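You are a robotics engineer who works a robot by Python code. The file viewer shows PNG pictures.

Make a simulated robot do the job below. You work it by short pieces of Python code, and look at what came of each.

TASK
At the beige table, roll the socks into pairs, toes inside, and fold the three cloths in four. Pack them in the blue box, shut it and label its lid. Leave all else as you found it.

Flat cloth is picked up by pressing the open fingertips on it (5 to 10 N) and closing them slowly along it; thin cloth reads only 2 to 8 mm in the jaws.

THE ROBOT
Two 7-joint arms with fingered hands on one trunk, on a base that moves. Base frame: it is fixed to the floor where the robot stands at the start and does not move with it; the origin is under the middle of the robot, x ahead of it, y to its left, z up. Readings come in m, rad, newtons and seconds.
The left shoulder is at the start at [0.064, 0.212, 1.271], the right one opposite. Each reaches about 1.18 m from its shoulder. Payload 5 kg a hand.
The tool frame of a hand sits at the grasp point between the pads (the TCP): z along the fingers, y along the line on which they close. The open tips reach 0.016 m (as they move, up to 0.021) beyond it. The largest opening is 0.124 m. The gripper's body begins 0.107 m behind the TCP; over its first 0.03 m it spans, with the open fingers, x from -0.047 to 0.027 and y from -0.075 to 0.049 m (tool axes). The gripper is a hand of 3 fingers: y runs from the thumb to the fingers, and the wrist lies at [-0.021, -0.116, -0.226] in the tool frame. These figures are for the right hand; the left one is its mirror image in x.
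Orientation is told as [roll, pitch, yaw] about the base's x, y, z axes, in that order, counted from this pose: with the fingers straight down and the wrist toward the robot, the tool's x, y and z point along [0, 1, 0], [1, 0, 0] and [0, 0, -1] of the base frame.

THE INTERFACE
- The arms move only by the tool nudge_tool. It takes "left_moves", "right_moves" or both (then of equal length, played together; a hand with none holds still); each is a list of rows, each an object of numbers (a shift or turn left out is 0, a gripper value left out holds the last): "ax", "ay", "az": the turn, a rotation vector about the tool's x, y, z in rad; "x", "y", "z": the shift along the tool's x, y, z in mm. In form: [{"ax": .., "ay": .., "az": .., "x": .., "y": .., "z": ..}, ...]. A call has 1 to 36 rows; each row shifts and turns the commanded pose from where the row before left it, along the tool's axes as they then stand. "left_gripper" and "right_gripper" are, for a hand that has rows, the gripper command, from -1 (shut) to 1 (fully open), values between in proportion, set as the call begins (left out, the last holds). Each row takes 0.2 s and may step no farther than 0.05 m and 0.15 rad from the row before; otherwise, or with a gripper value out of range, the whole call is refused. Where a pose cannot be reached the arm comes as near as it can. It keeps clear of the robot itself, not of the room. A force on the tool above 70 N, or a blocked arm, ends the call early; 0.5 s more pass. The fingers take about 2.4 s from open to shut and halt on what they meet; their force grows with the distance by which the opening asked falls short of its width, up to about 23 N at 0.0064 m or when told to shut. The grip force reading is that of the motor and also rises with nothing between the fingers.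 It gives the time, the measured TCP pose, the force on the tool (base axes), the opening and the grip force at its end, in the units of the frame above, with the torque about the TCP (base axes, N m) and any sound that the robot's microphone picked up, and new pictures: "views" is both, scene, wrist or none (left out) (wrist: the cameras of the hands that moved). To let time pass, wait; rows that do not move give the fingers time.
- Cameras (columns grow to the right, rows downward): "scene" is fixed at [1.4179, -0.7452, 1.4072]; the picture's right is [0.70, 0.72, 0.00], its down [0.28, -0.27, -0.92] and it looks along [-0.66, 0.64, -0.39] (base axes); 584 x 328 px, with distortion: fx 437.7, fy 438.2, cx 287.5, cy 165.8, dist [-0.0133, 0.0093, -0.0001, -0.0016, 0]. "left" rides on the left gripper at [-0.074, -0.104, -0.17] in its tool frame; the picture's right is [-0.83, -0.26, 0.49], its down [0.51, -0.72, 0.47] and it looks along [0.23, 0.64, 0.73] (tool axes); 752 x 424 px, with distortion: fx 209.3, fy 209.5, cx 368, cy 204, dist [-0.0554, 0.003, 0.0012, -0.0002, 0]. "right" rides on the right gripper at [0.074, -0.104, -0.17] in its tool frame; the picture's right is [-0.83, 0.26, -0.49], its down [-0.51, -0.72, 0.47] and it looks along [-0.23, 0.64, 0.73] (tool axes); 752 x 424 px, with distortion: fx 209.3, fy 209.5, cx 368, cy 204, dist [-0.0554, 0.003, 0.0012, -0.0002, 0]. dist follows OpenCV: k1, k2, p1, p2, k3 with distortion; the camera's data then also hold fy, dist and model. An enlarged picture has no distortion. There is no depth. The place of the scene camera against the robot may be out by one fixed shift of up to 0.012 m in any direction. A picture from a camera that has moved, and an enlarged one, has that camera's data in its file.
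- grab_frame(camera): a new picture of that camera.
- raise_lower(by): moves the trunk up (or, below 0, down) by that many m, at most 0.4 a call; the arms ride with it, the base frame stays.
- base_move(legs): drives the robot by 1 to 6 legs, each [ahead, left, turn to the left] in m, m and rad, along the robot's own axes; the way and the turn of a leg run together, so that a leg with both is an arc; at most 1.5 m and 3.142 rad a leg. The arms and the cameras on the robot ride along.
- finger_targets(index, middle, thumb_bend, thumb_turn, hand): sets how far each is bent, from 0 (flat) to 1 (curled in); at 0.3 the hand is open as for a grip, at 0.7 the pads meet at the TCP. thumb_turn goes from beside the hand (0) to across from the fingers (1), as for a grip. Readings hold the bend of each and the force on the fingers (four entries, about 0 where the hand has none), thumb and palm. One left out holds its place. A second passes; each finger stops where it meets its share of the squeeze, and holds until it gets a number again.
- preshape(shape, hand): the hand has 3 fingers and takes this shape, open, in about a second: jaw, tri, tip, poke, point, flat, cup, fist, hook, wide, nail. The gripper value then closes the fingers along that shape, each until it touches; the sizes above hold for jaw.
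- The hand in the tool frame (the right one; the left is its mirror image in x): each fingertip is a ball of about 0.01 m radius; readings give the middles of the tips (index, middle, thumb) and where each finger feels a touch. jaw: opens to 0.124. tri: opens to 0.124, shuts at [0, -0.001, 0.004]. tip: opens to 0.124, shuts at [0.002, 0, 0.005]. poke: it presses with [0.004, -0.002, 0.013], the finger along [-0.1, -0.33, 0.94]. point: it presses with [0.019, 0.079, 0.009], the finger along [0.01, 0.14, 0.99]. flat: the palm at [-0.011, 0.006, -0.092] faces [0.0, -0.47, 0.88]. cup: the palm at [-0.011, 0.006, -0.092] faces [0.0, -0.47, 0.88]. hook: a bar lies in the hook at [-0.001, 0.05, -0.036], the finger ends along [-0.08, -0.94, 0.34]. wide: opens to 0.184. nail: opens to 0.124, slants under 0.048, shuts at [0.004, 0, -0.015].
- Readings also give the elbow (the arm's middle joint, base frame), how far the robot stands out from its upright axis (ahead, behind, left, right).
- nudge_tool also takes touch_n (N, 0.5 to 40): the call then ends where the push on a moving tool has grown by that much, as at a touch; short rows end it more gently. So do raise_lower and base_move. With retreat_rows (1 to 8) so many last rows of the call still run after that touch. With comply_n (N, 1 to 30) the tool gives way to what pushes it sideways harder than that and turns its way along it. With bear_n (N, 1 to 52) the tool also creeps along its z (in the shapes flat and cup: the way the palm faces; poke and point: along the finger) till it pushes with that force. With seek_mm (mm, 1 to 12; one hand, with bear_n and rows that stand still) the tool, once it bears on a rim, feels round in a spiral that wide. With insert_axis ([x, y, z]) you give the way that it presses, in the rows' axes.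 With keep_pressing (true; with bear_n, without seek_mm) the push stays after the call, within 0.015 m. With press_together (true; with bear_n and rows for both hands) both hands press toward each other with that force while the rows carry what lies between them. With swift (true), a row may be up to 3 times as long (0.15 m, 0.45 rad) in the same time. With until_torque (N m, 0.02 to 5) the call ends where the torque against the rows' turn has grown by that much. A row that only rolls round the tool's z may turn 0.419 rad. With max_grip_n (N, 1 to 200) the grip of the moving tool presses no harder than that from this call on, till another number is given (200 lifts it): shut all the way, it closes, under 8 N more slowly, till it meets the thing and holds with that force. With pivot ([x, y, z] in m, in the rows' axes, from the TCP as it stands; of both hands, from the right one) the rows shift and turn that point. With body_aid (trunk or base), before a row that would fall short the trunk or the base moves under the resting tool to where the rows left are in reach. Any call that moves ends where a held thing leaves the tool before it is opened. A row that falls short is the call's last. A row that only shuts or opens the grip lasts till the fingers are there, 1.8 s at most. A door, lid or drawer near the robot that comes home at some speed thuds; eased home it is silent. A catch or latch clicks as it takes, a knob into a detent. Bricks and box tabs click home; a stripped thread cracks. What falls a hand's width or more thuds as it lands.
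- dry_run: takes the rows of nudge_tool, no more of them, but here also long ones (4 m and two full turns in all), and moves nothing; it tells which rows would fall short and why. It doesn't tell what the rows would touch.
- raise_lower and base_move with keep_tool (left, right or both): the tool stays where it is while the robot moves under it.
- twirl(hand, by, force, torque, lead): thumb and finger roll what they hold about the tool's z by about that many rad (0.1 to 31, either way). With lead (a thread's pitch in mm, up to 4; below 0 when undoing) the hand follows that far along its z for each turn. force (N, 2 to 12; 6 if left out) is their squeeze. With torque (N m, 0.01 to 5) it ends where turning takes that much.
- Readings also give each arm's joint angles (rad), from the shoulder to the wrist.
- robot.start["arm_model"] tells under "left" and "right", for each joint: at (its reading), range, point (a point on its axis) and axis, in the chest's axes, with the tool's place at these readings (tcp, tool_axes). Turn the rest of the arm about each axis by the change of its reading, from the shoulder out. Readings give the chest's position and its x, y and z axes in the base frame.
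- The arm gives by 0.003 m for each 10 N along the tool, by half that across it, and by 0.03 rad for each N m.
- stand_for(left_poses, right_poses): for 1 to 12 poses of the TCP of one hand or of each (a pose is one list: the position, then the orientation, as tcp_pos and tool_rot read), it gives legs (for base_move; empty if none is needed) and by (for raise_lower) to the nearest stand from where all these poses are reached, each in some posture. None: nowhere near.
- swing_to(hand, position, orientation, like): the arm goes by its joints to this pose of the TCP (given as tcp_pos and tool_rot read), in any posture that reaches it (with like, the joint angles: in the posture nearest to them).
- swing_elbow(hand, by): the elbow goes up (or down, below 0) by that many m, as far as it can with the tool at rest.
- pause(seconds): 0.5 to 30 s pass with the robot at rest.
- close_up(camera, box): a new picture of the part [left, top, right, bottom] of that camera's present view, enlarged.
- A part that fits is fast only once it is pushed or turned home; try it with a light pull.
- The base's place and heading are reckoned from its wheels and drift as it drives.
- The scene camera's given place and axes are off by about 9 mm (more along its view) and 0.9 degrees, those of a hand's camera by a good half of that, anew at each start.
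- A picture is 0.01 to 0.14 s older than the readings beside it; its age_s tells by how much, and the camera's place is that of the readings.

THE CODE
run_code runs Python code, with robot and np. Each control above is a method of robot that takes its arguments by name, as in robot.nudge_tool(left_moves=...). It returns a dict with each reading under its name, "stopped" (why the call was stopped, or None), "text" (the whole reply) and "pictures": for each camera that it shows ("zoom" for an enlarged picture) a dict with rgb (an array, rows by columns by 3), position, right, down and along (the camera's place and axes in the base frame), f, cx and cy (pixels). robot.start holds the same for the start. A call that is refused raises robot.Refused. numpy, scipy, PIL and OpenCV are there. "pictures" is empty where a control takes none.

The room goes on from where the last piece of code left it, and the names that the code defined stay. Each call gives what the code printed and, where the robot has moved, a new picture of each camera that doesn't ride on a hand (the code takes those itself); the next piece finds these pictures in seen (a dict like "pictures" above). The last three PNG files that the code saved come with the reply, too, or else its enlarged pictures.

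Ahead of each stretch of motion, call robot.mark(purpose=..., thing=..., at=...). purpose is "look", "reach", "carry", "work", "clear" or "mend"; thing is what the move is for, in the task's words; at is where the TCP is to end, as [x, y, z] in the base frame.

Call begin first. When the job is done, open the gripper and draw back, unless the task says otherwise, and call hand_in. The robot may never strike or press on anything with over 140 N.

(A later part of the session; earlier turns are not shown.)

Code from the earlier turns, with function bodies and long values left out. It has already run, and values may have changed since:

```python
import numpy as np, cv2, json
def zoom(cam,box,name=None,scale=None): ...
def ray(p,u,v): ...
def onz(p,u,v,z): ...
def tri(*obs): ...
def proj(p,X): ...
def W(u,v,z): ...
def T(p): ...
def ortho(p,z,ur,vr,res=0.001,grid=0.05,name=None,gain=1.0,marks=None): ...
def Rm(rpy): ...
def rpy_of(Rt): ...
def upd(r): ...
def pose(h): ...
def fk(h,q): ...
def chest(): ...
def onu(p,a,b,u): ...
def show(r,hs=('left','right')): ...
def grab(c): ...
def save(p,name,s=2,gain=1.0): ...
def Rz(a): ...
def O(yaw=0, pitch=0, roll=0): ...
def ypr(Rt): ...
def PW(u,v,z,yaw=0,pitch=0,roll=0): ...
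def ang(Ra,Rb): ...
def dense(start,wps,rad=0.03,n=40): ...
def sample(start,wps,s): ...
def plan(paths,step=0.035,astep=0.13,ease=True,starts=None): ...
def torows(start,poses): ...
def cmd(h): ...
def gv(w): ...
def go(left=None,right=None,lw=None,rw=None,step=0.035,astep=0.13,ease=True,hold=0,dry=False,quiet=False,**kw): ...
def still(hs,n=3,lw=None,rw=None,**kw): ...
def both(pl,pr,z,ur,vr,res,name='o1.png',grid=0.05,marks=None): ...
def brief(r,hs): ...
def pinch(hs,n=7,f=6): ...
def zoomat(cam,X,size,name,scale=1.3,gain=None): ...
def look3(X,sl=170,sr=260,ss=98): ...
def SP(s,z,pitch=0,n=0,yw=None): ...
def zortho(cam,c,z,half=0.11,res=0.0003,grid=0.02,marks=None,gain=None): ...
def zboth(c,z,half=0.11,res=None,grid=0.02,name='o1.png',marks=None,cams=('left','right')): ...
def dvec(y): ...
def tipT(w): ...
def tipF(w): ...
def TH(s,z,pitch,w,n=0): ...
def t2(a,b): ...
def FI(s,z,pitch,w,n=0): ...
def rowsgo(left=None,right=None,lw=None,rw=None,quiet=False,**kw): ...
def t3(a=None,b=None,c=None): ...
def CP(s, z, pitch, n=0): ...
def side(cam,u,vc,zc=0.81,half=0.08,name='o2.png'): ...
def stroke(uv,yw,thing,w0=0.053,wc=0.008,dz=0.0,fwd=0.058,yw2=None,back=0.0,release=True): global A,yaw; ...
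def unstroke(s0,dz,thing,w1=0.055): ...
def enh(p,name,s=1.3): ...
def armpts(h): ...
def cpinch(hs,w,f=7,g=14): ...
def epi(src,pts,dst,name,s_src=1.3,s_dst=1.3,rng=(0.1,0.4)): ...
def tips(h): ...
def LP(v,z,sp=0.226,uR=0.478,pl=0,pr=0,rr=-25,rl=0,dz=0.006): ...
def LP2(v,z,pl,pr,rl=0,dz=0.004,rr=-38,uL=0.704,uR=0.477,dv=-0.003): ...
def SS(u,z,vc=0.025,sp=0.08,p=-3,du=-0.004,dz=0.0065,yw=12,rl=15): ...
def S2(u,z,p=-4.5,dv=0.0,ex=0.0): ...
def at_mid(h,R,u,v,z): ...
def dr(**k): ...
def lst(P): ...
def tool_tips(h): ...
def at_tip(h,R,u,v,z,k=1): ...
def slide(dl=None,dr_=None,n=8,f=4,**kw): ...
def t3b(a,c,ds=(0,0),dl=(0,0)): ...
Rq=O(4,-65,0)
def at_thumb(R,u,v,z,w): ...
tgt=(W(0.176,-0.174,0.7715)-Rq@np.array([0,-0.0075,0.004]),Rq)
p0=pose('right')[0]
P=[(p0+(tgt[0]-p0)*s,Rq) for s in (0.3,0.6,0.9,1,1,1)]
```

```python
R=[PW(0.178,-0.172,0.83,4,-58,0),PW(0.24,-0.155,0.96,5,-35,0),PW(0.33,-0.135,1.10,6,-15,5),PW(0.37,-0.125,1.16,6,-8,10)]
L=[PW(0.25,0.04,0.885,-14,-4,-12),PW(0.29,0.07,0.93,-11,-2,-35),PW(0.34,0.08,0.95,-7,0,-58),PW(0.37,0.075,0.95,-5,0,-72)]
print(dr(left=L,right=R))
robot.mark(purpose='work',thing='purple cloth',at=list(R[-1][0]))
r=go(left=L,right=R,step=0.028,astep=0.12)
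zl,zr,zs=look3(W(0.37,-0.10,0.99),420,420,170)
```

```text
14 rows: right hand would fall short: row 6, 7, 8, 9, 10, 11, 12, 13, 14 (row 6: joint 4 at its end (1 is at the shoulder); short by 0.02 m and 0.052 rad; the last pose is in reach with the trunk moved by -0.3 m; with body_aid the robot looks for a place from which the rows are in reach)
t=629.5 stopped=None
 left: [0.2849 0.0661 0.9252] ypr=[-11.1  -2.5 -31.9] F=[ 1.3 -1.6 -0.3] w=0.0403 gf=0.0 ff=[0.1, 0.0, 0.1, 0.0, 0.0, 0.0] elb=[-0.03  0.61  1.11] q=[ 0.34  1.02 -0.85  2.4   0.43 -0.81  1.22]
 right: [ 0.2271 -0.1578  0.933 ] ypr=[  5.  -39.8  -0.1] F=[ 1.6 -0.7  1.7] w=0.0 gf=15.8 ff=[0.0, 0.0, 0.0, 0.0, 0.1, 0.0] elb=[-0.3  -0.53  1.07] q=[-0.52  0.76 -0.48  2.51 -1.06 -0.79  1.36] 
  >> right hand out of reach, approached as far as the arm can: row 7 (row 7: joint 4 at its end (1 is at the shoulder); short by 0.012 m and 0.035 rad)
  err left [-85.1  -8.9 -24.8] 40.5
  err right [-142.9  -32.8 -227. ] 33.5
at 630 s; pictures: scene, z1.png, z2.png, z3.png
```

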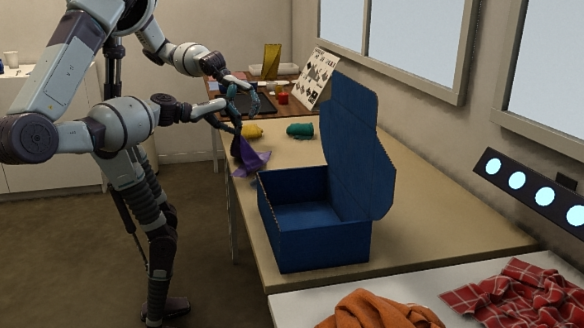

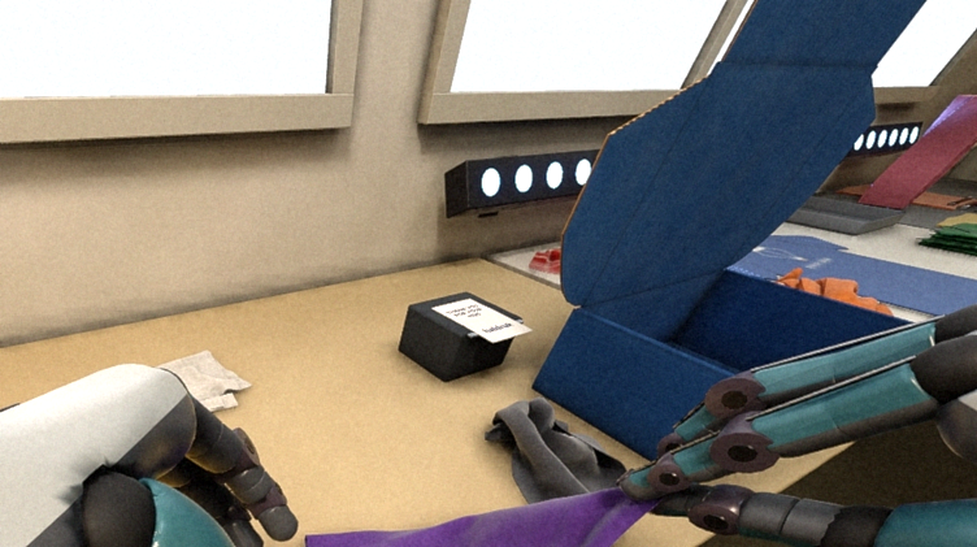

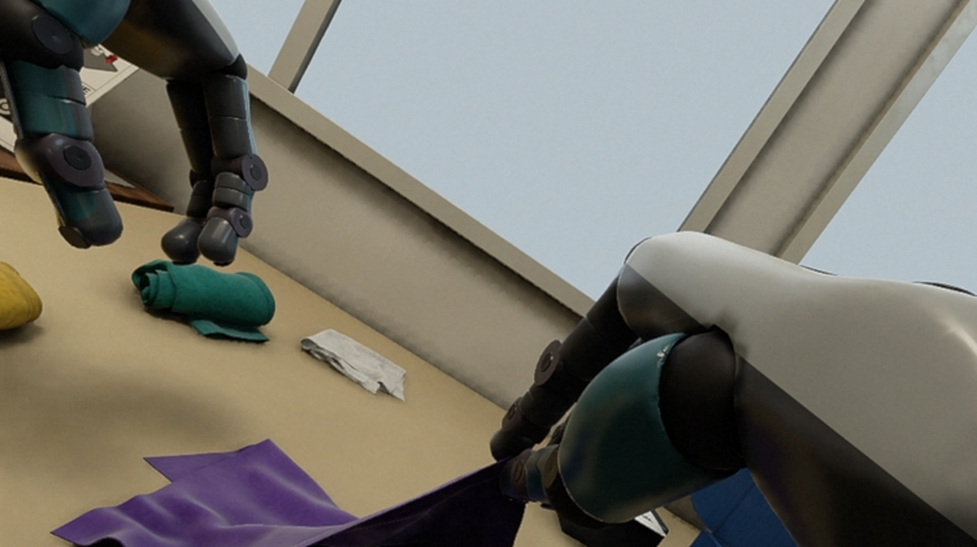

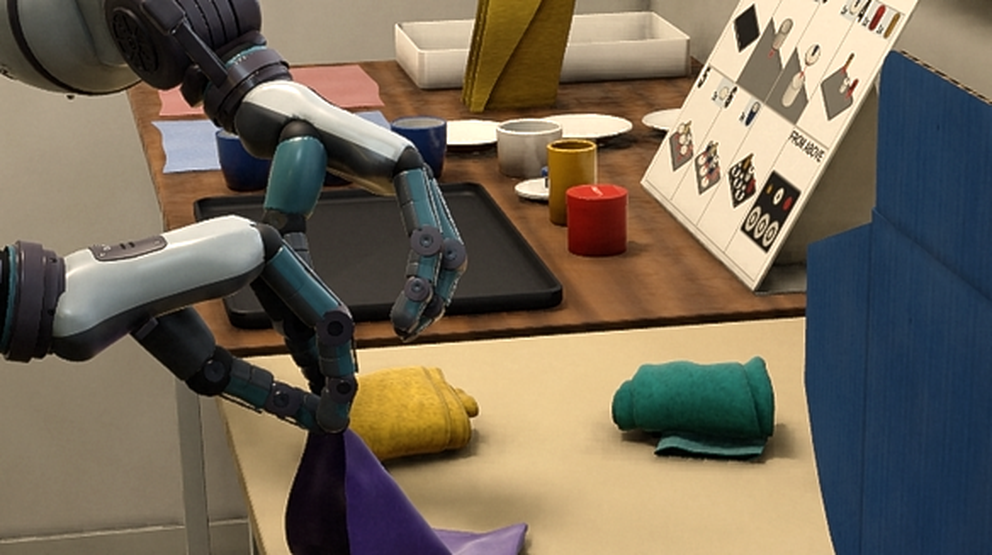

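```python
def sgo(left=None,right=None,**kw):
    s=dr(left=left,right=right,**{k:kw[k] for k in ('step','astep') if k in kw})
    if 'every row' not in s: print('NOT RUN:',s); return None
    return go(left=left,right=right,**kw)
R=[PW(0.32,-0.145,0.97,6,-20,2),PW(0.41,-0.135,1.07,8,-5,6),PW(0.46,-0.125,1.15,8,0,10)]
L=[PW(0.34,0.08,0.945,-9,-1,-48),PW(0.41,0.085,0.95,-6,0,-64),PW(0.45,0.075,0.95,-5,0,-72)]
robot.mark(purpose='work',thing='purple cloth',at=list(R[-1][0]))
r=sgo(left=L,right=R,step=0.028,astep=0.12)
if r: zl,zr,zs=look3(W(0.45,-0.10,0.99),420,420,170)
```

```text
NOT RUN: 13 rows: right hand would fall short: row 1, 2, 3, 4, 5, 6, 7, 8, 9, 10, 11, 12, 13 (row 1: joint 4 at its end (1 is at the shoulder); short by 0.011 m and 0.035 rad; another posture of the arm reaches the last pose; with body_aid the robot looks for a place from which the rows are in reach)
at 630 s; pictures: scene
```

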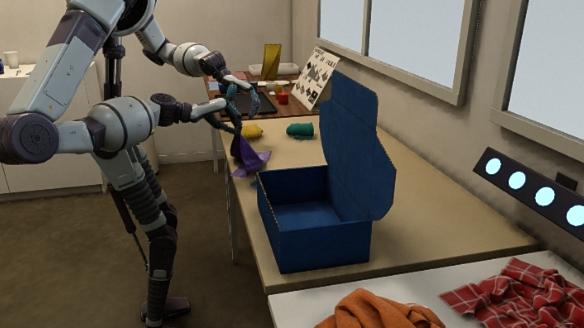

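```python
print(pose('right')[0],cmd('right')[0],armpts('right'))
for R in ([PW(0.33,-0.15,0.92,5,-30,0),PW(0.42,-0.135,0.99,8,-10,4),PW(0.47,-0.125,1.08,8,0,8),PW(0.48,-0.125,1.15,8,0,10)],
          [PW(0.33,-0.15,0.92,5,-30,0),PW(0.44,-0.135,0.99,15,-10,4),PW(0.49,-0.11,1.08,20,0,8),PW(0.50,-0.10,1.15,20,0,10)],
          [PW(0.33,-0.15,0.92,5,-30,0),PW(0.44,-0.135,0.99,8,-10,4),PW(0.51,-0.11,1.08,8,-5,8),PW(0.52,-0.10,1.15,8,-5,10)]):
    print(dr(right=R))
```

```text
[0.2512 0.1156 0.933 ] [0.2512 0.1156 0.933 ] [[-0.1035 -0.1241  1.3729]
 [-0.1032 -0.2078  1.3729]
 [-0.167  -0.3073  1.2914]
 [-0.2976 -0.5274  1.0725]
 [-0.2    -0.4256  1.0358]
 [-0.0035 -0.1986  1.0325]
 [ 0.0499 -0.194   1.02  ]]
13 rows: every row is in reach
13 rows: every row is in reach
14 rows: every row is in reach
at 630 s; pictures: scene
```

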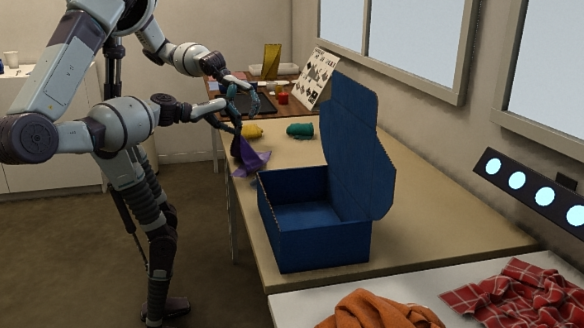

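```python
R=[PW(0.33,-0.15,0.92,5,-30,0),PW(0.42,-0.135,0.99,8,-10,4),PW(0.47,-0.125,1.08,8,0,8),PW(0.48,-0.125,1.15,8,0,10)]
L=[PW(0.33,0.08,0.94,-10,-2,-42),PW(0.39,0.085,0.95,-8,-1,-55),PW(0.44,0.085,0.95,-6,0,-66),PW(0.47,0.075,0.95,-5,0,-72)]
robot.mark(purpose='work',thing='purple cloth',at=list(R[-1][0]))
r=sgo(left=L,right=R,step=0.028,astep=0.12)
if r: zl,zr,zs=look3(W(0.48,-0.10,0.99),420,420,170)
```

```text
t=633.5 stopped=None
 left: [0.4697 0.0743 0.9486] ypr=[ -5.2   0.2 -71.8] F=[ 2.  -2.6 -0.7] w=0.0403 gf=0.0 ff=[0.0, 0.0, 0.1, 0.0, 0.1, 0.0] elb=[0.03 0.57 1.09] q=[ 0.53  0.9  -0.86  1.84  2.   -0.28  0.19]
 right: [ 0.4792 -0.1249  1.1495] ypr=[ 8.1  0.  10. ] F=[ 0.4 -1.5 -0.9] w=0.0 gf=16.0 ff=[0.0, 0.0, 0.1, 0.1, 0.0, 0.1] elb=[ 0.17 -0.48  1.09] q=[ 0.83  0.63 -0.46  2.22  0.78 -1.73  0.78] 
  err left [-0.3 -0.7 -1.4] 0.3
  err right [-0.8  0.1 -0.5] 0.1
at 636 s; pictures: scene, z1.png, z2.png, z3.png
```

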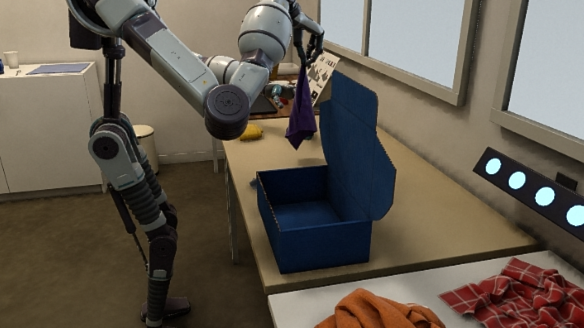

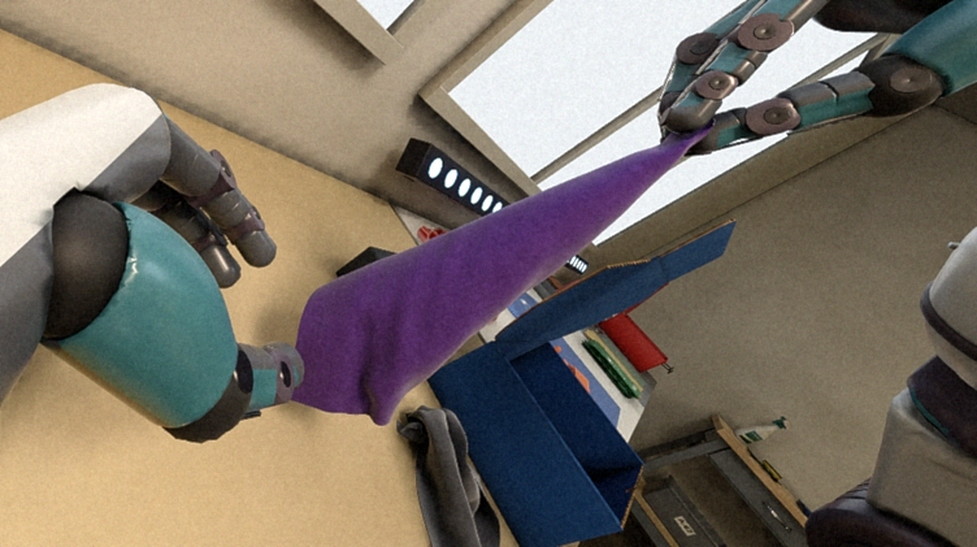

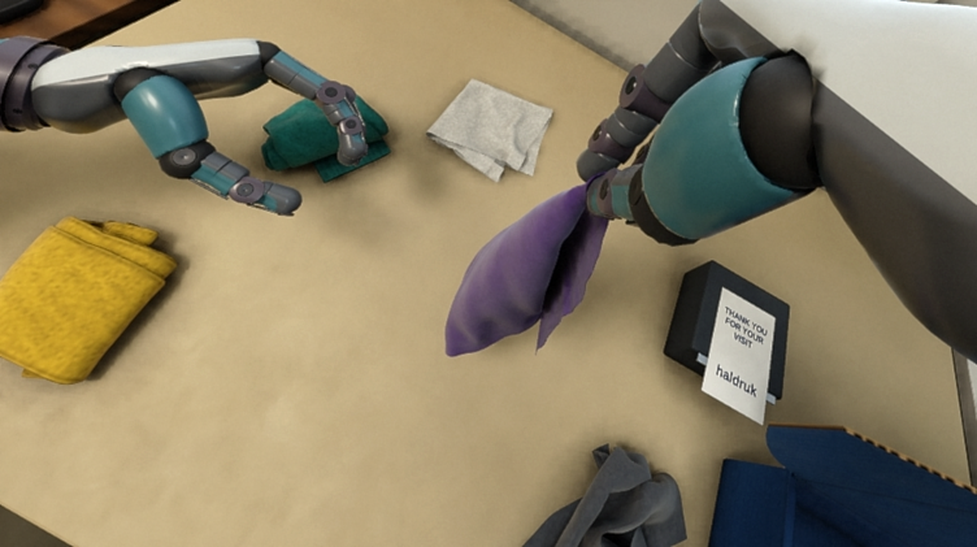

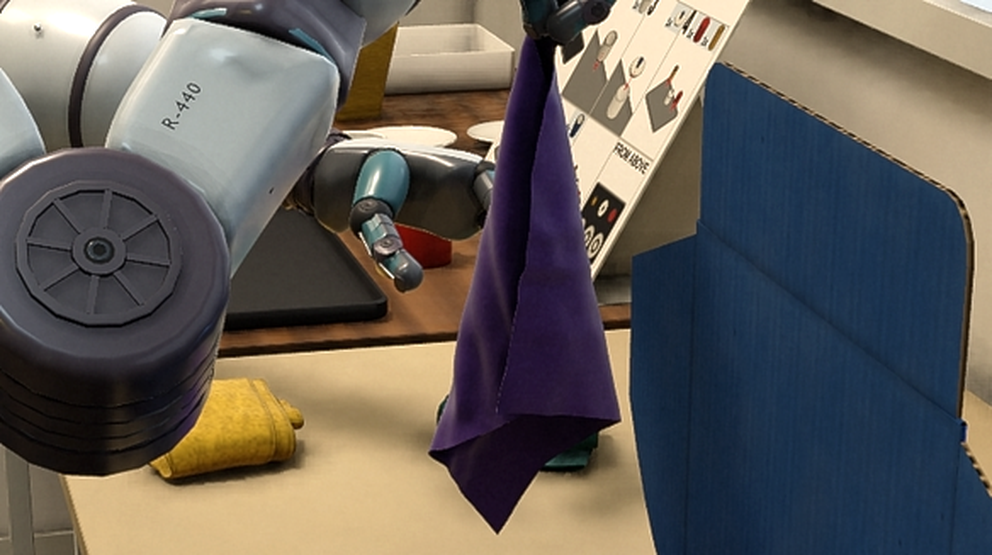

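```python
tp=tips('right'); 
zs=zoomat('scene',W(0.47,-0.13,1.0),190,'z3.png',1.7)
zr=zoomat('right',W(0.47,-0.15,0.93),150,'z2.png',gain=1.8)
print([ (proj(zs,W(*t))*1.7).round() for t in tp])
for rl in (75,90,105):
    print(rl,dr(left=[PW(0.40,0.0,0.95,-50,0,-20),PW(0.38,-0.12,0.93,-90,0,rl*0.6),PW(0.46,-0.165,0.92,-90,0,rl)]))
def XP(v,z,pl=0,pr=15,psi=-90,rr=0,rl=0,uL=0.19,sp=0.226): return PW(uL,v,z+0.006,-90,pl,rl),PW(uL+sp,v,z,psi,pr,rr)
for psi,pr,rr in [(-90,15,0),(-70,15,0),(-70,15,20),(-60,20,20),(-80,25,20)]:
    P=[XP(-0.16,1.12,0,pr,psi,rr),XP(-0.16,1.04,0,pr,psi,rr),XP(0.05,0.90,0,pr,psi,rr),XP(-0.06,0.81,30,30,psi,rr)]
    print(psi,pr,rr,dr(right=[PW(0.46,-0.13,1.15,psi/2,pr/2,rr)]+[p[1] for p in P]))
```

```text
[array([[512.,  64.]]), array([[521.,  74.]]), array([[503.,  65.]])]
75 25 rows: every row is in reach
90 27 rows: every row is in reach
105 28 rows: every row is in reach
-90 15 0 28 rows: every row is in reach
-70 15 0 26 rows: every row is in reach
-70 15 20 26 rows: every row is in reach
-60 20 20 25 rows: every row is in reach
-80 25 20 28 rows: every row is in reach
at 636 s; pictures: scene, z3.png, z2.png
```

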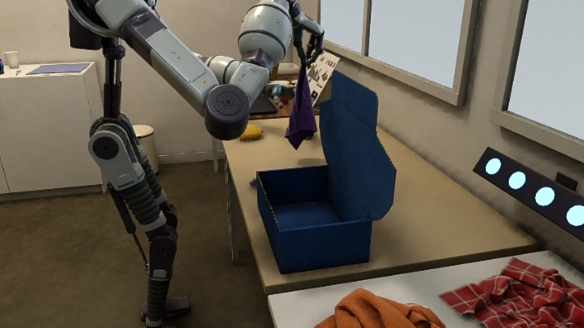

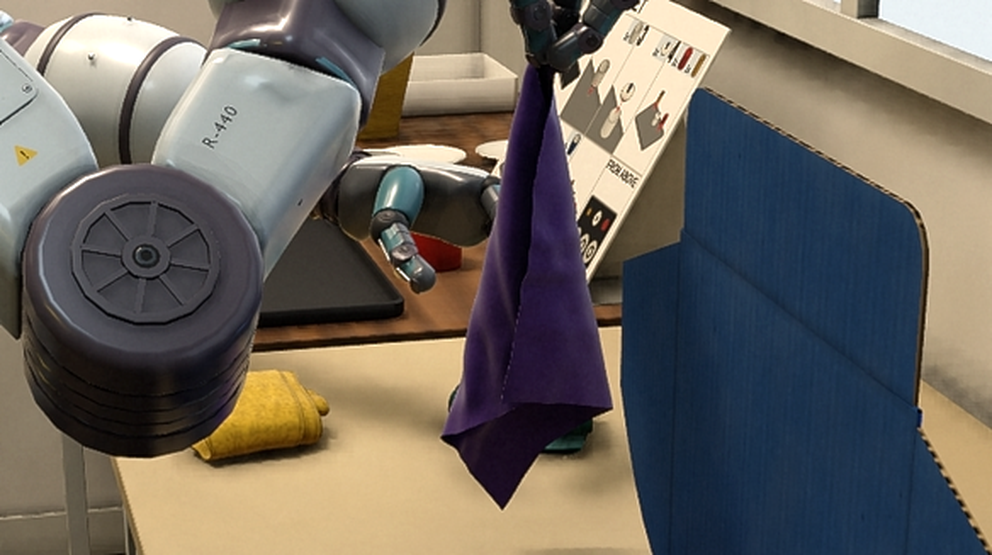

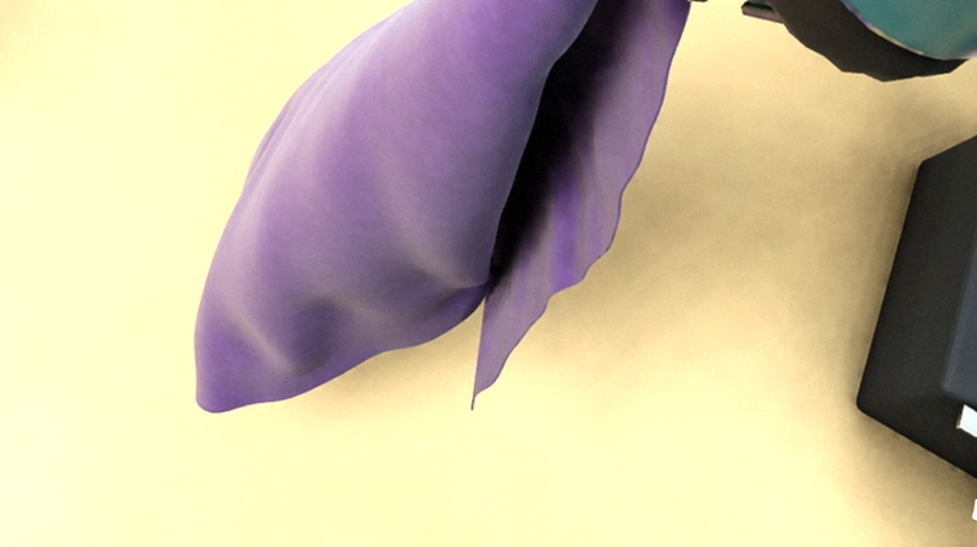

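```python
B,e=t3(None,(472,409),(502-34,403+9)); print(B,e,np.linalg.norm(W(*B)-pose('right')[0]))
# direction of the lower edge and of the hanging edge
o,d=ray(zr,486/1.3,292/1.3); print('lower edge pts',[T(onz(zr,486/1.3,292/1.3,z)) for z in (B[2],B[2]-0.005)])
print(t3(None,(552,296),(510-34,345+9)),t3(None,(612,245),(520-34,275+9)))
print(armpts('right'))
```

```text
[ 0.4385 -0.1621  0.9201] [0.0011, 0.0011] 0.23591405542839455
lower edge pts [array([ 0.4647, -0.151 ,  0.9201]), array([ 0.4658, -0.1517,  0.9151])]
(array([ 0.454, -0.16 ,  0.962]), [0.0084, 0.0084]) (array([ 0.4596, -0.1597,  1.0102]), [0.0073, 0.0073])
[[-0.103  -0.1239  1.3724]
 [-0.1028 -0.2076  1.3724]
 [-0.0296 -0.2922  1.2824]
 [ 0.1722 -0.4764  1.0855]
 [ 0.259  -0.3943  1.1689]
 [ 0.373  -0.2006  1.3681]
 [ 0.4047 -0.1884  1.3249]]
at 636 s; pictures: none, as the robot has not moved
```

```python
Rc=O(-67,0,88)
C=W(0.4485,-0.156,0.9375)
tcp=C-Rc@np.array([0.004,0,0.004])
pre=tcp-Rc[:,2]*0.05+Rc[:,1]*0.004
L=[PW(0.40,0.02,0.95,-20,0,-35),PW(0.36,-0.07,0.945,-45,0,15),PW(0.37,-0.15,0.94,-62,0,62),(pre,Rc)]
robot.mark(purpose='reach',thing='purple cloth',at=list(tcp))
r=sgo(left=L,lw=0.028,astep=0.14)
if r:
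    zl=zoomat('left',C,170,'z1.png',gain=1.7); zr=zoomat('right',W(0.43,-0.16,0.93),150,'z2.png',gain=1.8); zs=zoomat('scene',W(0.43,-0.16,0.93),80,'z3.png',1.7)
    print(proj(zl,C)*1.3,proj(zl,W(B[0]-0.005,B[1],B[2]+0.0065))*1.3,tips('left'))
    for t in tips('left'): print(proj(zr,W(*t))*1.3)
```

```text
t=641.3 stopped=None
 left: [ 0.4006 -0.1812  0.9368] ypr=[-66.9  -0.1  88.2] F=[0.3 2.6 0.4] w=0.0292 gf=0.0 ff=[0.1, 0.0, 0.0, 0.1, 0.1, 0.1] elb=[0.27 0.25 1.08] q=[ 1.09  0.13 -1.97  1.85 -0.7  -1.68  0.23] 
  err left [ 0.4 -0.4  1.4] 0.2
[[490.1658 272.736 ]] [[504.8521 228.2427]] [[ 0.4141 -0.2012  0.9286]
 [ 0.4154 -0.2011  0.9515]
 [ 0.3936 -0.1576  0.9367]]
[[601.4428 402.8582]]
[[627.7558 398.1497]]
[[427.0499 407.9967]]
at 644 s; pictures: scene, z1.png, z2.png, z3.png
```

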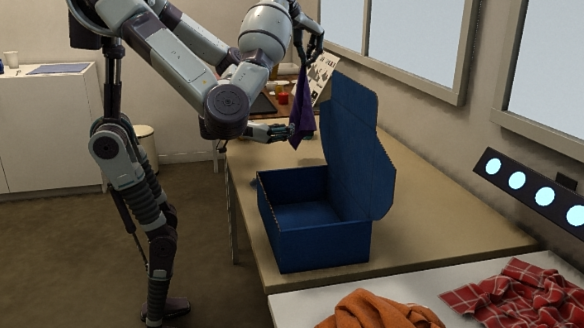

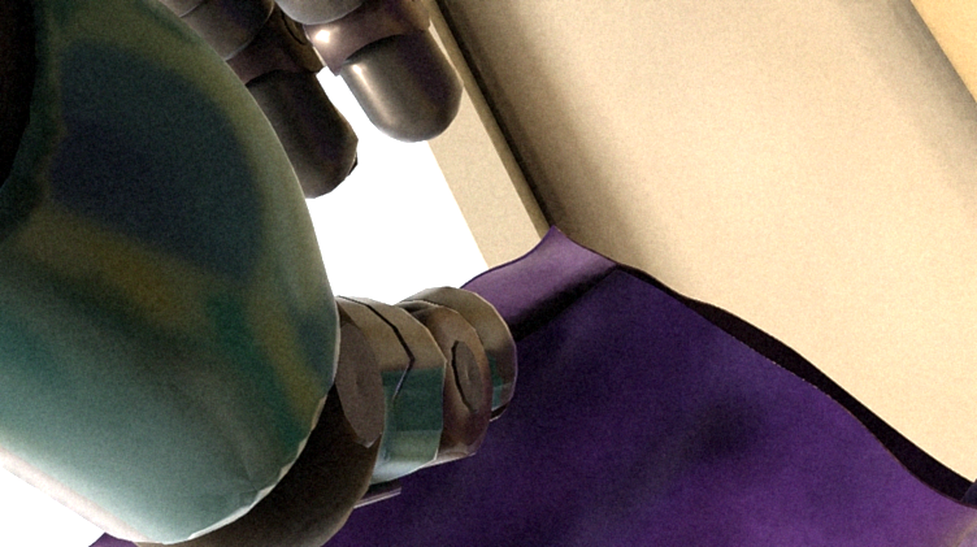

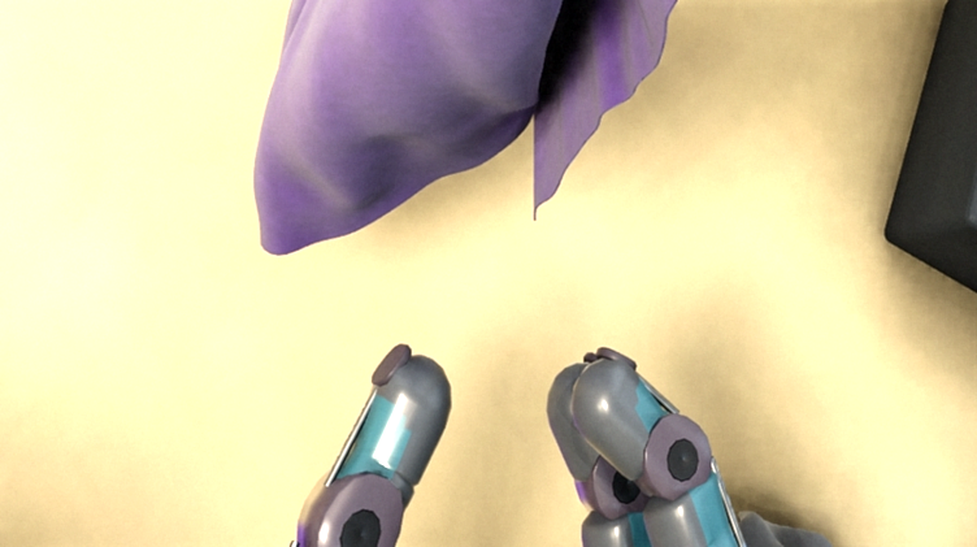

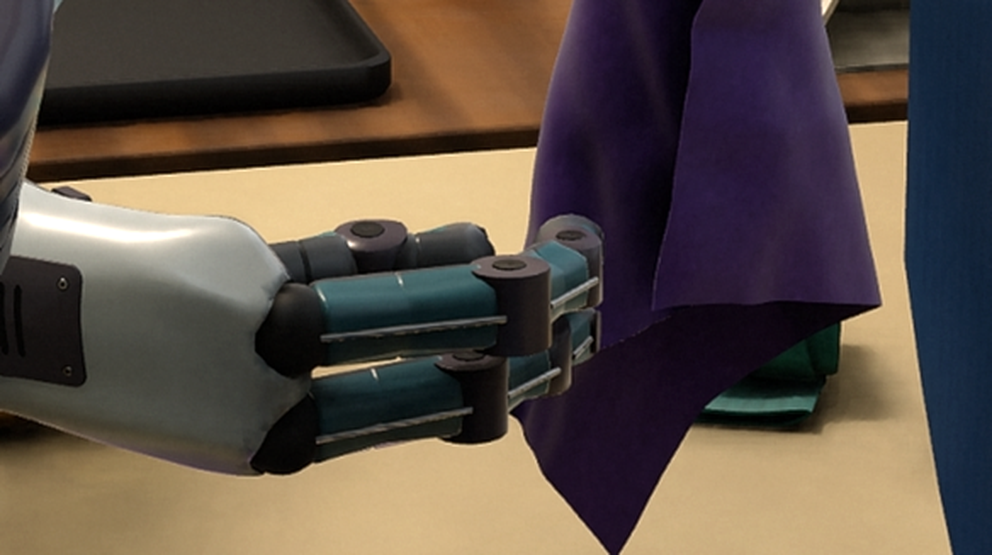

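```python
Bl,e=t2((553,226),(535+19,219+8)); print(Bl,e)
p,Rr=pose('left'); bt=Rr.T@(W(*Bl)-p); print('tip in tool',bt)
print([Rr.T@(W(*t2(a,b)[0])-p) for a,b in [((615,264),(533+19,120+8)),((470,283),(575+19,160+8))]])
```

```text
[ 0.4457 -0.1648  0.9214] [0.0062, 0.0062]
tip in tool [-0.0138  0.0025  0.0484]
[array([-0.0169,  0.0001,  0.0743]), array([0.012 , 0.0059, 0.0603])]
at 644 s; pictures: none, as the robot has not moved
```

```python
tcp=p+Rr@np.array([0.0,0.005,0.060])
r=go(left=[(tcp,Rc)],step=0.014)
zl=zoomat('left',tcp,130,'z1.png',gain=1.7); zr=zoomat('right',W(0.45,-0.16,0.93),110,'z2.png',gain=1.8); zs=zoomat('scene',W(0.44,-0.16,0.93),60,'z3.png',1.7)
```

```text
t=645.8 stopped=None
 left: [ 0.4581 -0.1619  0.9341] ypr=[-67.   -0.1  88.3] F=[0.3 2.5 0.5] w=0.0292 gf=0.0 ff=[0.1, 0.0, 0.0, 0.0, 0.0, 0.0] elb=[0.27 0.28 1.08] q=[ 1.09  0.2  -1.89  1.8  -0.71 -1.54  0.24] 
  err left [ 0.4  0.4 -0.8] 0.3
at 649 s; pictures: scene, z1.png, z2.png, z3.png
```

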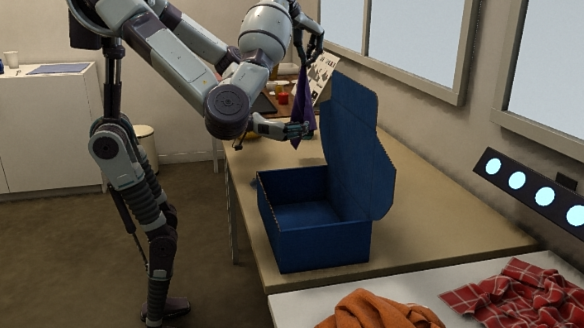

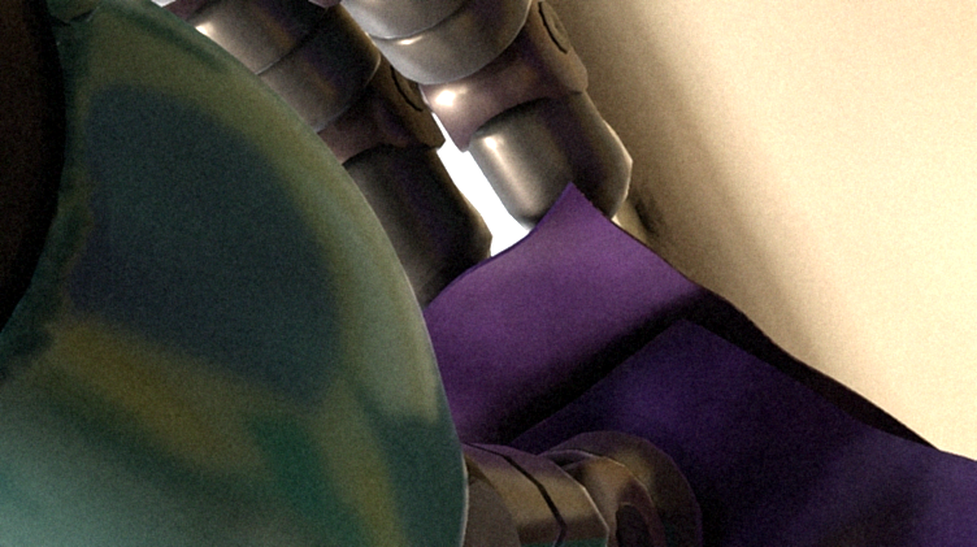

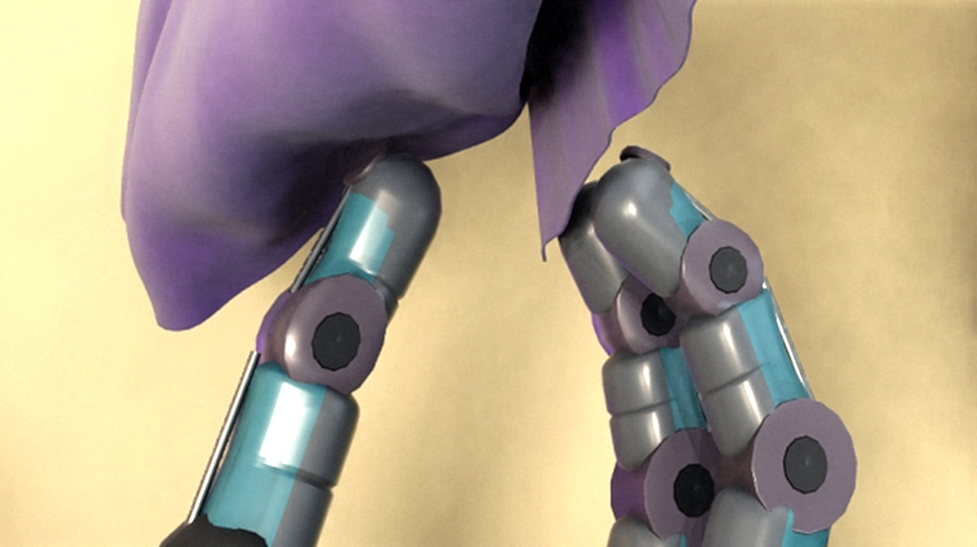

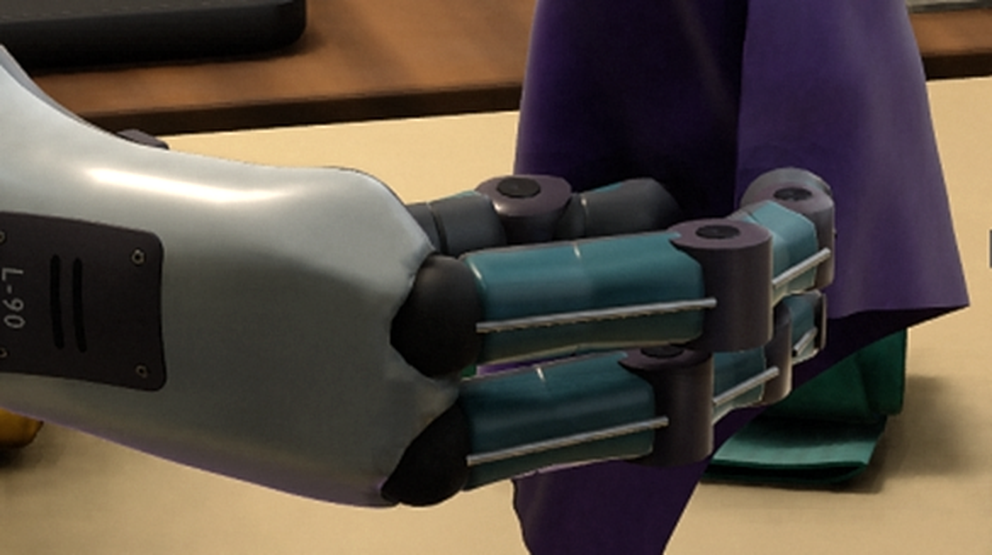

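```python
p,Rr=pose('left')
r=go(left=[(p+Rr@np.array([0.0,0.005,0.001]),Rc)],lw=0.0,hold=3,max_grip_n=16)
zl=zoomat('left',pose('left')[0],130,'z1.png',gain=1.7); zr=zoomat('right',W(0.45,-0.16,0.93),110,'z2.png',gain=1.8)
```

```text
t=653.5 stopped=None
 left: [ 0.4609 -0.166   0.9348] ypr=[-67.   -0.2  87.6] F=[0.3 2.8 0.3] w=0.0041 gf=0.0 ff=[0.1, 0.0, 0.0, 0.0, 0.1, 0.0] elb=[0.27 0.28 1.08] q=[ 1.09  0.19 -1.88  1.8  -0.7  -1.53  0.24] 
  err left [-0.1  0.1  0.7] 0.4
at 655 s; pictures: scene, z1.png, z2.png
```

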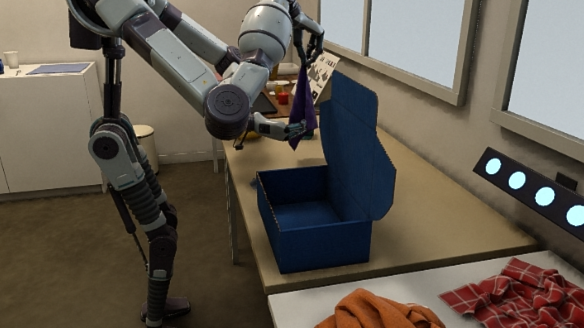

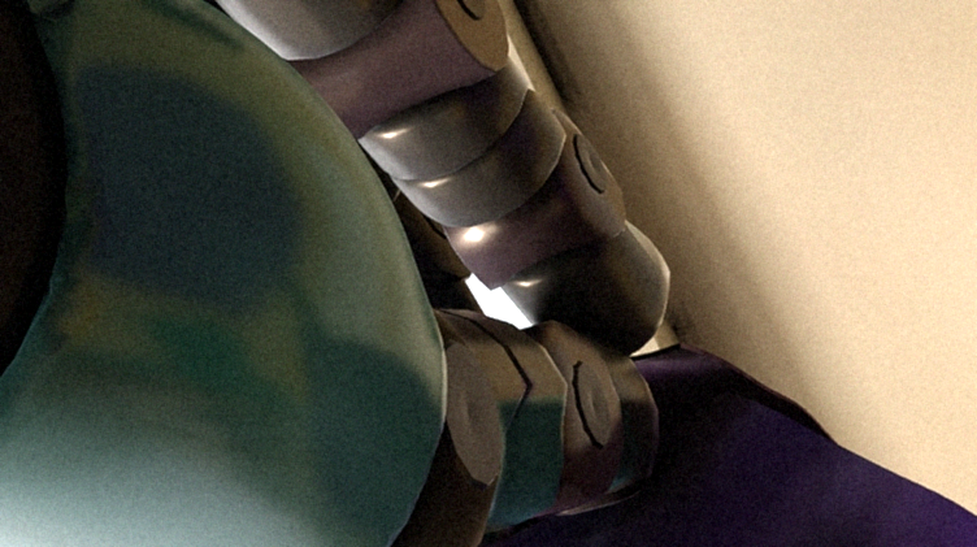

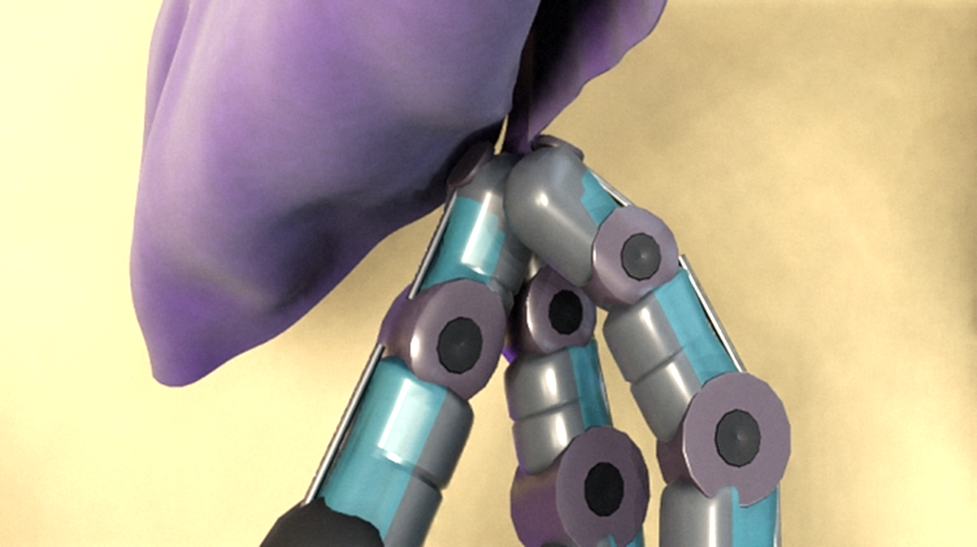

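```python
robot.mark(purpose='mend',thing='purple cloth',at=list(pose('left')[0]))
p,Rr=pose('left')
r=go(left=[(p+Rr@np.array([0.0,0.002,-0.004]),Rc)],lw=0.03,hold=3)
zl=zoomat('left',pose('left')[0],130,'z1.png',gain=1.7); zr=zoomat('right',W(0.45,-0.16,0.93),110,'z2.png',gain=1.8); zs=zoomat('scene',W(0.44,-0.16,0.93),60,'z3.png',1.7)
```

```text
t=656.5 stopped=None
 left: [ 0.4579 -0.1696  0.935 ] ypr=[-67.    0.2  87.9] F=[0.4 2.6 0.3] w=0.0289 gf=0.0 ff=[0.0, 0.1, 0.0, 0.0, 0.0, 0.0] elb=[0.27 0.27 1.08] q=[ 1.09  0.18 -1.88  1.8  -0.7  -1.54  0.23] 
  err left [-0.1 -0.1  0. ] 0.2
at 658 s; pictures: scene, z1.png, z2.png, z3.png
```

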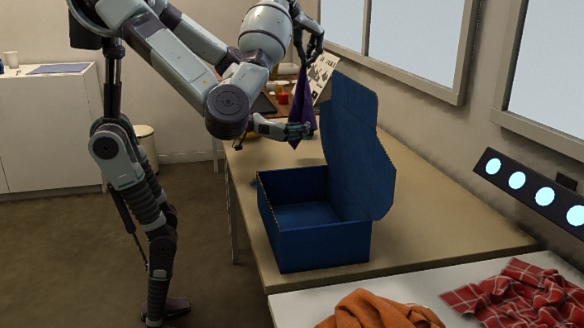

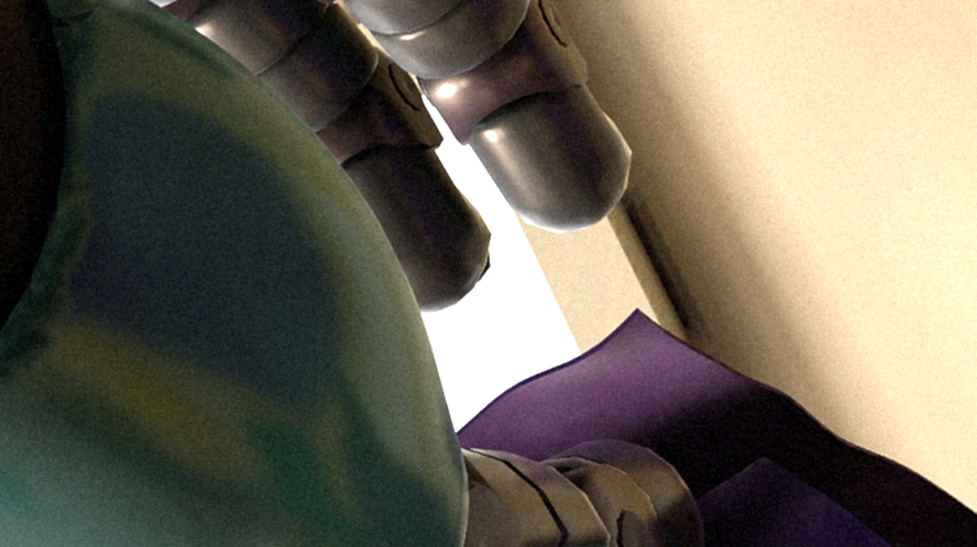

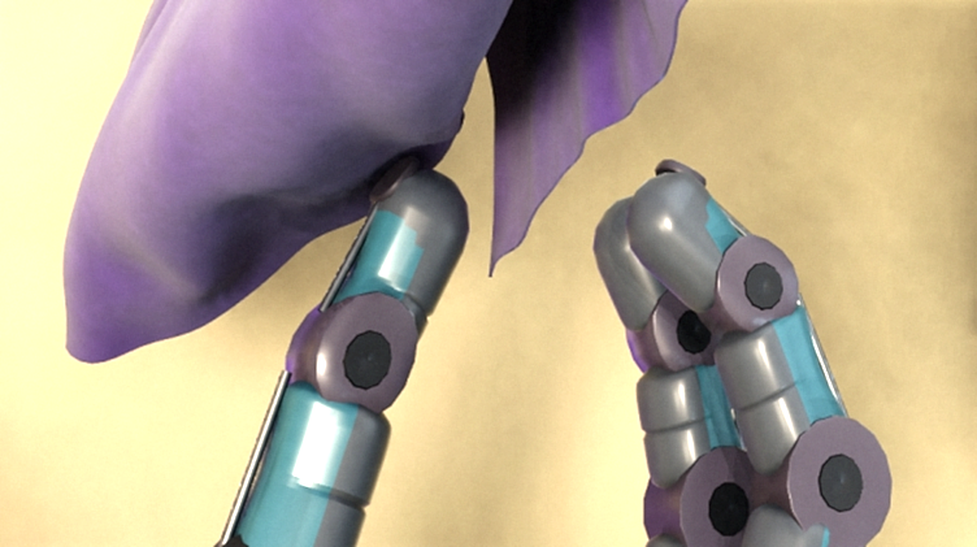

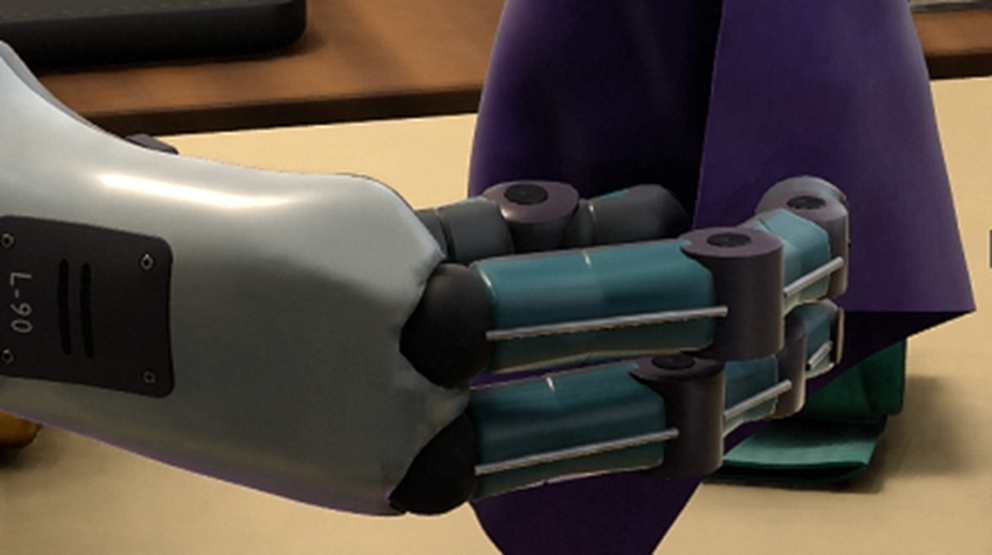

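```python
p,Rr=pose('left')
P=[(p+Rr@np.array([-0.002,y_,z_]),Rc) for y_,z_ in ((-0.004,0.003),(-0.009,0.004),(-0.0125,0.004),(-0.013,0.004),(-0.013,0.004),(-0.013,0.004))]
r=rowsgo(left=P,lw=0.0,max_grip_n=16)
zl=zoomat('left',pose('left')[0],130,'z1.png',gain=1.7); zr=zoomat('right',W(0.45,-0.16,0.93),110,'z2.png',gain=1.8); zs=zoomat('scene',W(0.44,-0.16,0.93),60,'z3.png',1.7)
```

```text
t=659.4 stopped=None
 left: [ 0.4562 -0.1566  0.9327] ypr=[-67.   -0.1  88.3] F=[0.5 2.6 0.5] w=0.0 gf=2.8 ff=[0.0, 0.0, 0.0, 0.0, 0.0, 0.0] elb=[0.27 0.28 1.08] q=[ 1.08  0.21 -1.89  1.81 -0.72 -1.54  0.24]
at 661 s; pictures: scene, z1.png, z2.png, z3.png
```

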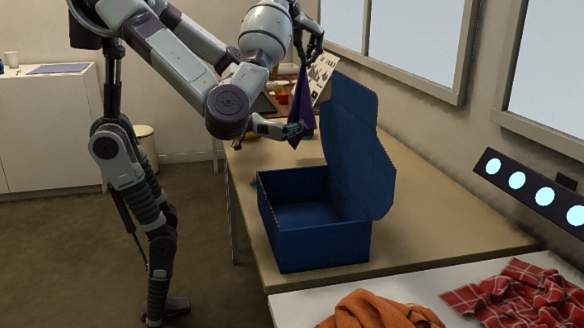

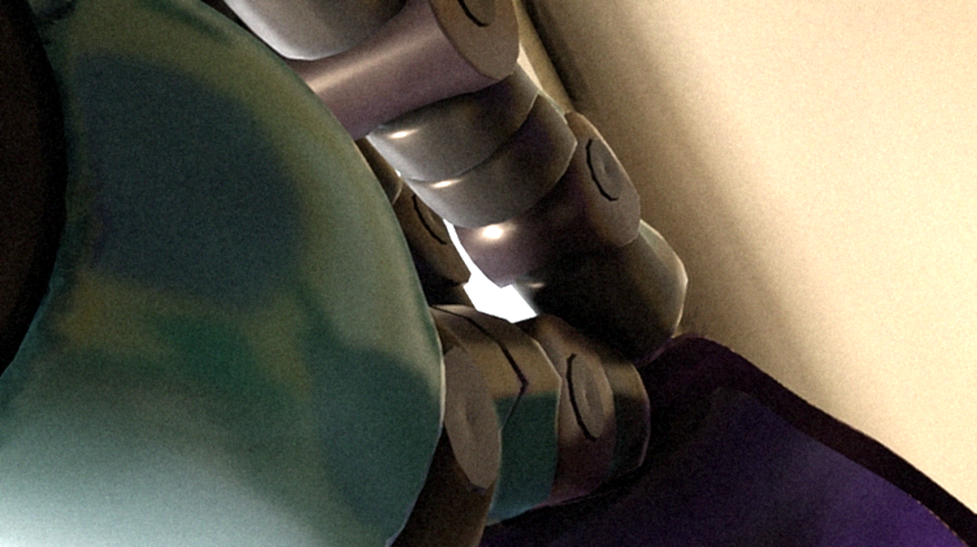

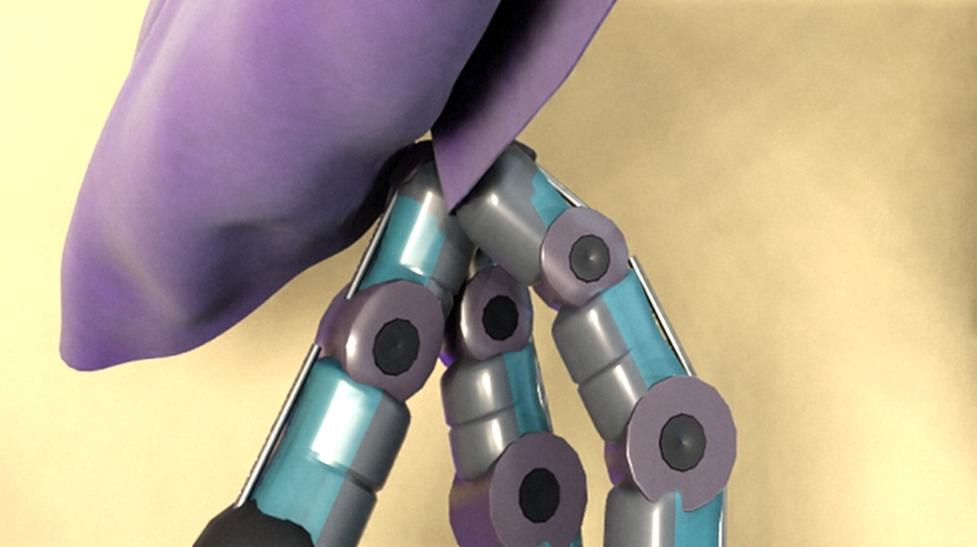

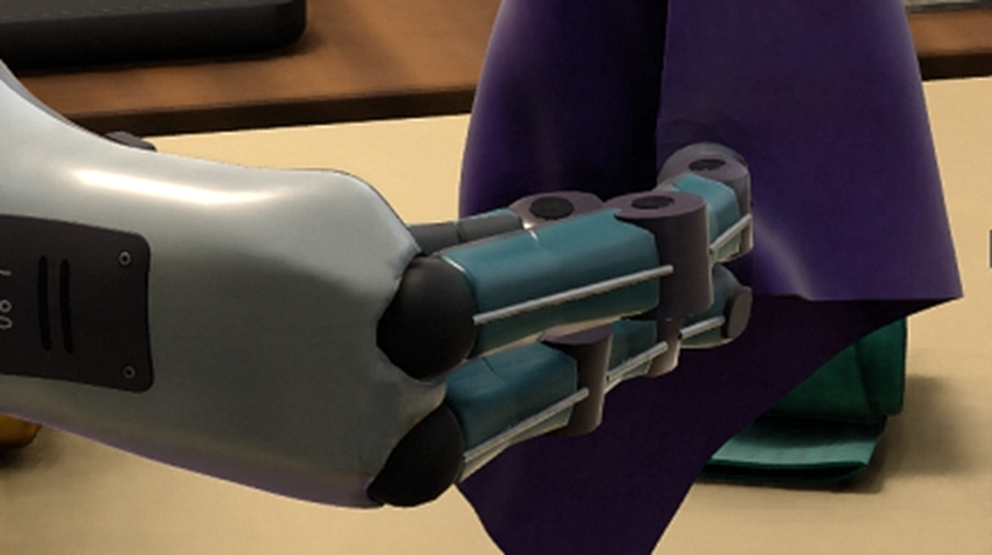

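```python
p,Rr=pose('left')
robot.mark(purpose='work',thing='purple cloth',at=list(W(0.25,-0.16,1.10)))
r=go(left=[(p+Rr@np.array([0.008,0.0,-0.03]),Rc)],step=0.012)
zl=zoomat('left',pose('left')[0],110,'z1.png',gain=1.9); zr=zoomat('right',pose('left')[0],80,'z2.png',gain=1.8); zs=zoomat('scene',W(0.43,-0.16,0.94),60,'z3.png',1.7)
```

```text
t=662.2 stopped=None
 left: [ 0.429  -0.1677  0.9413] ypr=[-67.1   0.2  87.8] F=[0.6 2.6 0.6] w=0.0 gf=16.0 ff=[0.0, 0.1, 0.0, 0.0, 0.1, 0.0] elb=[0.27 0.27 1.08] q=[ 1.07  0.19 -1.9   1.85 -0.71 -1.59  0.2 ] 
  err left [ 0.1  0.5 -0.3] 0.3
at 663 s; pictures: scene, z1.png, z2.png, z3.png
```

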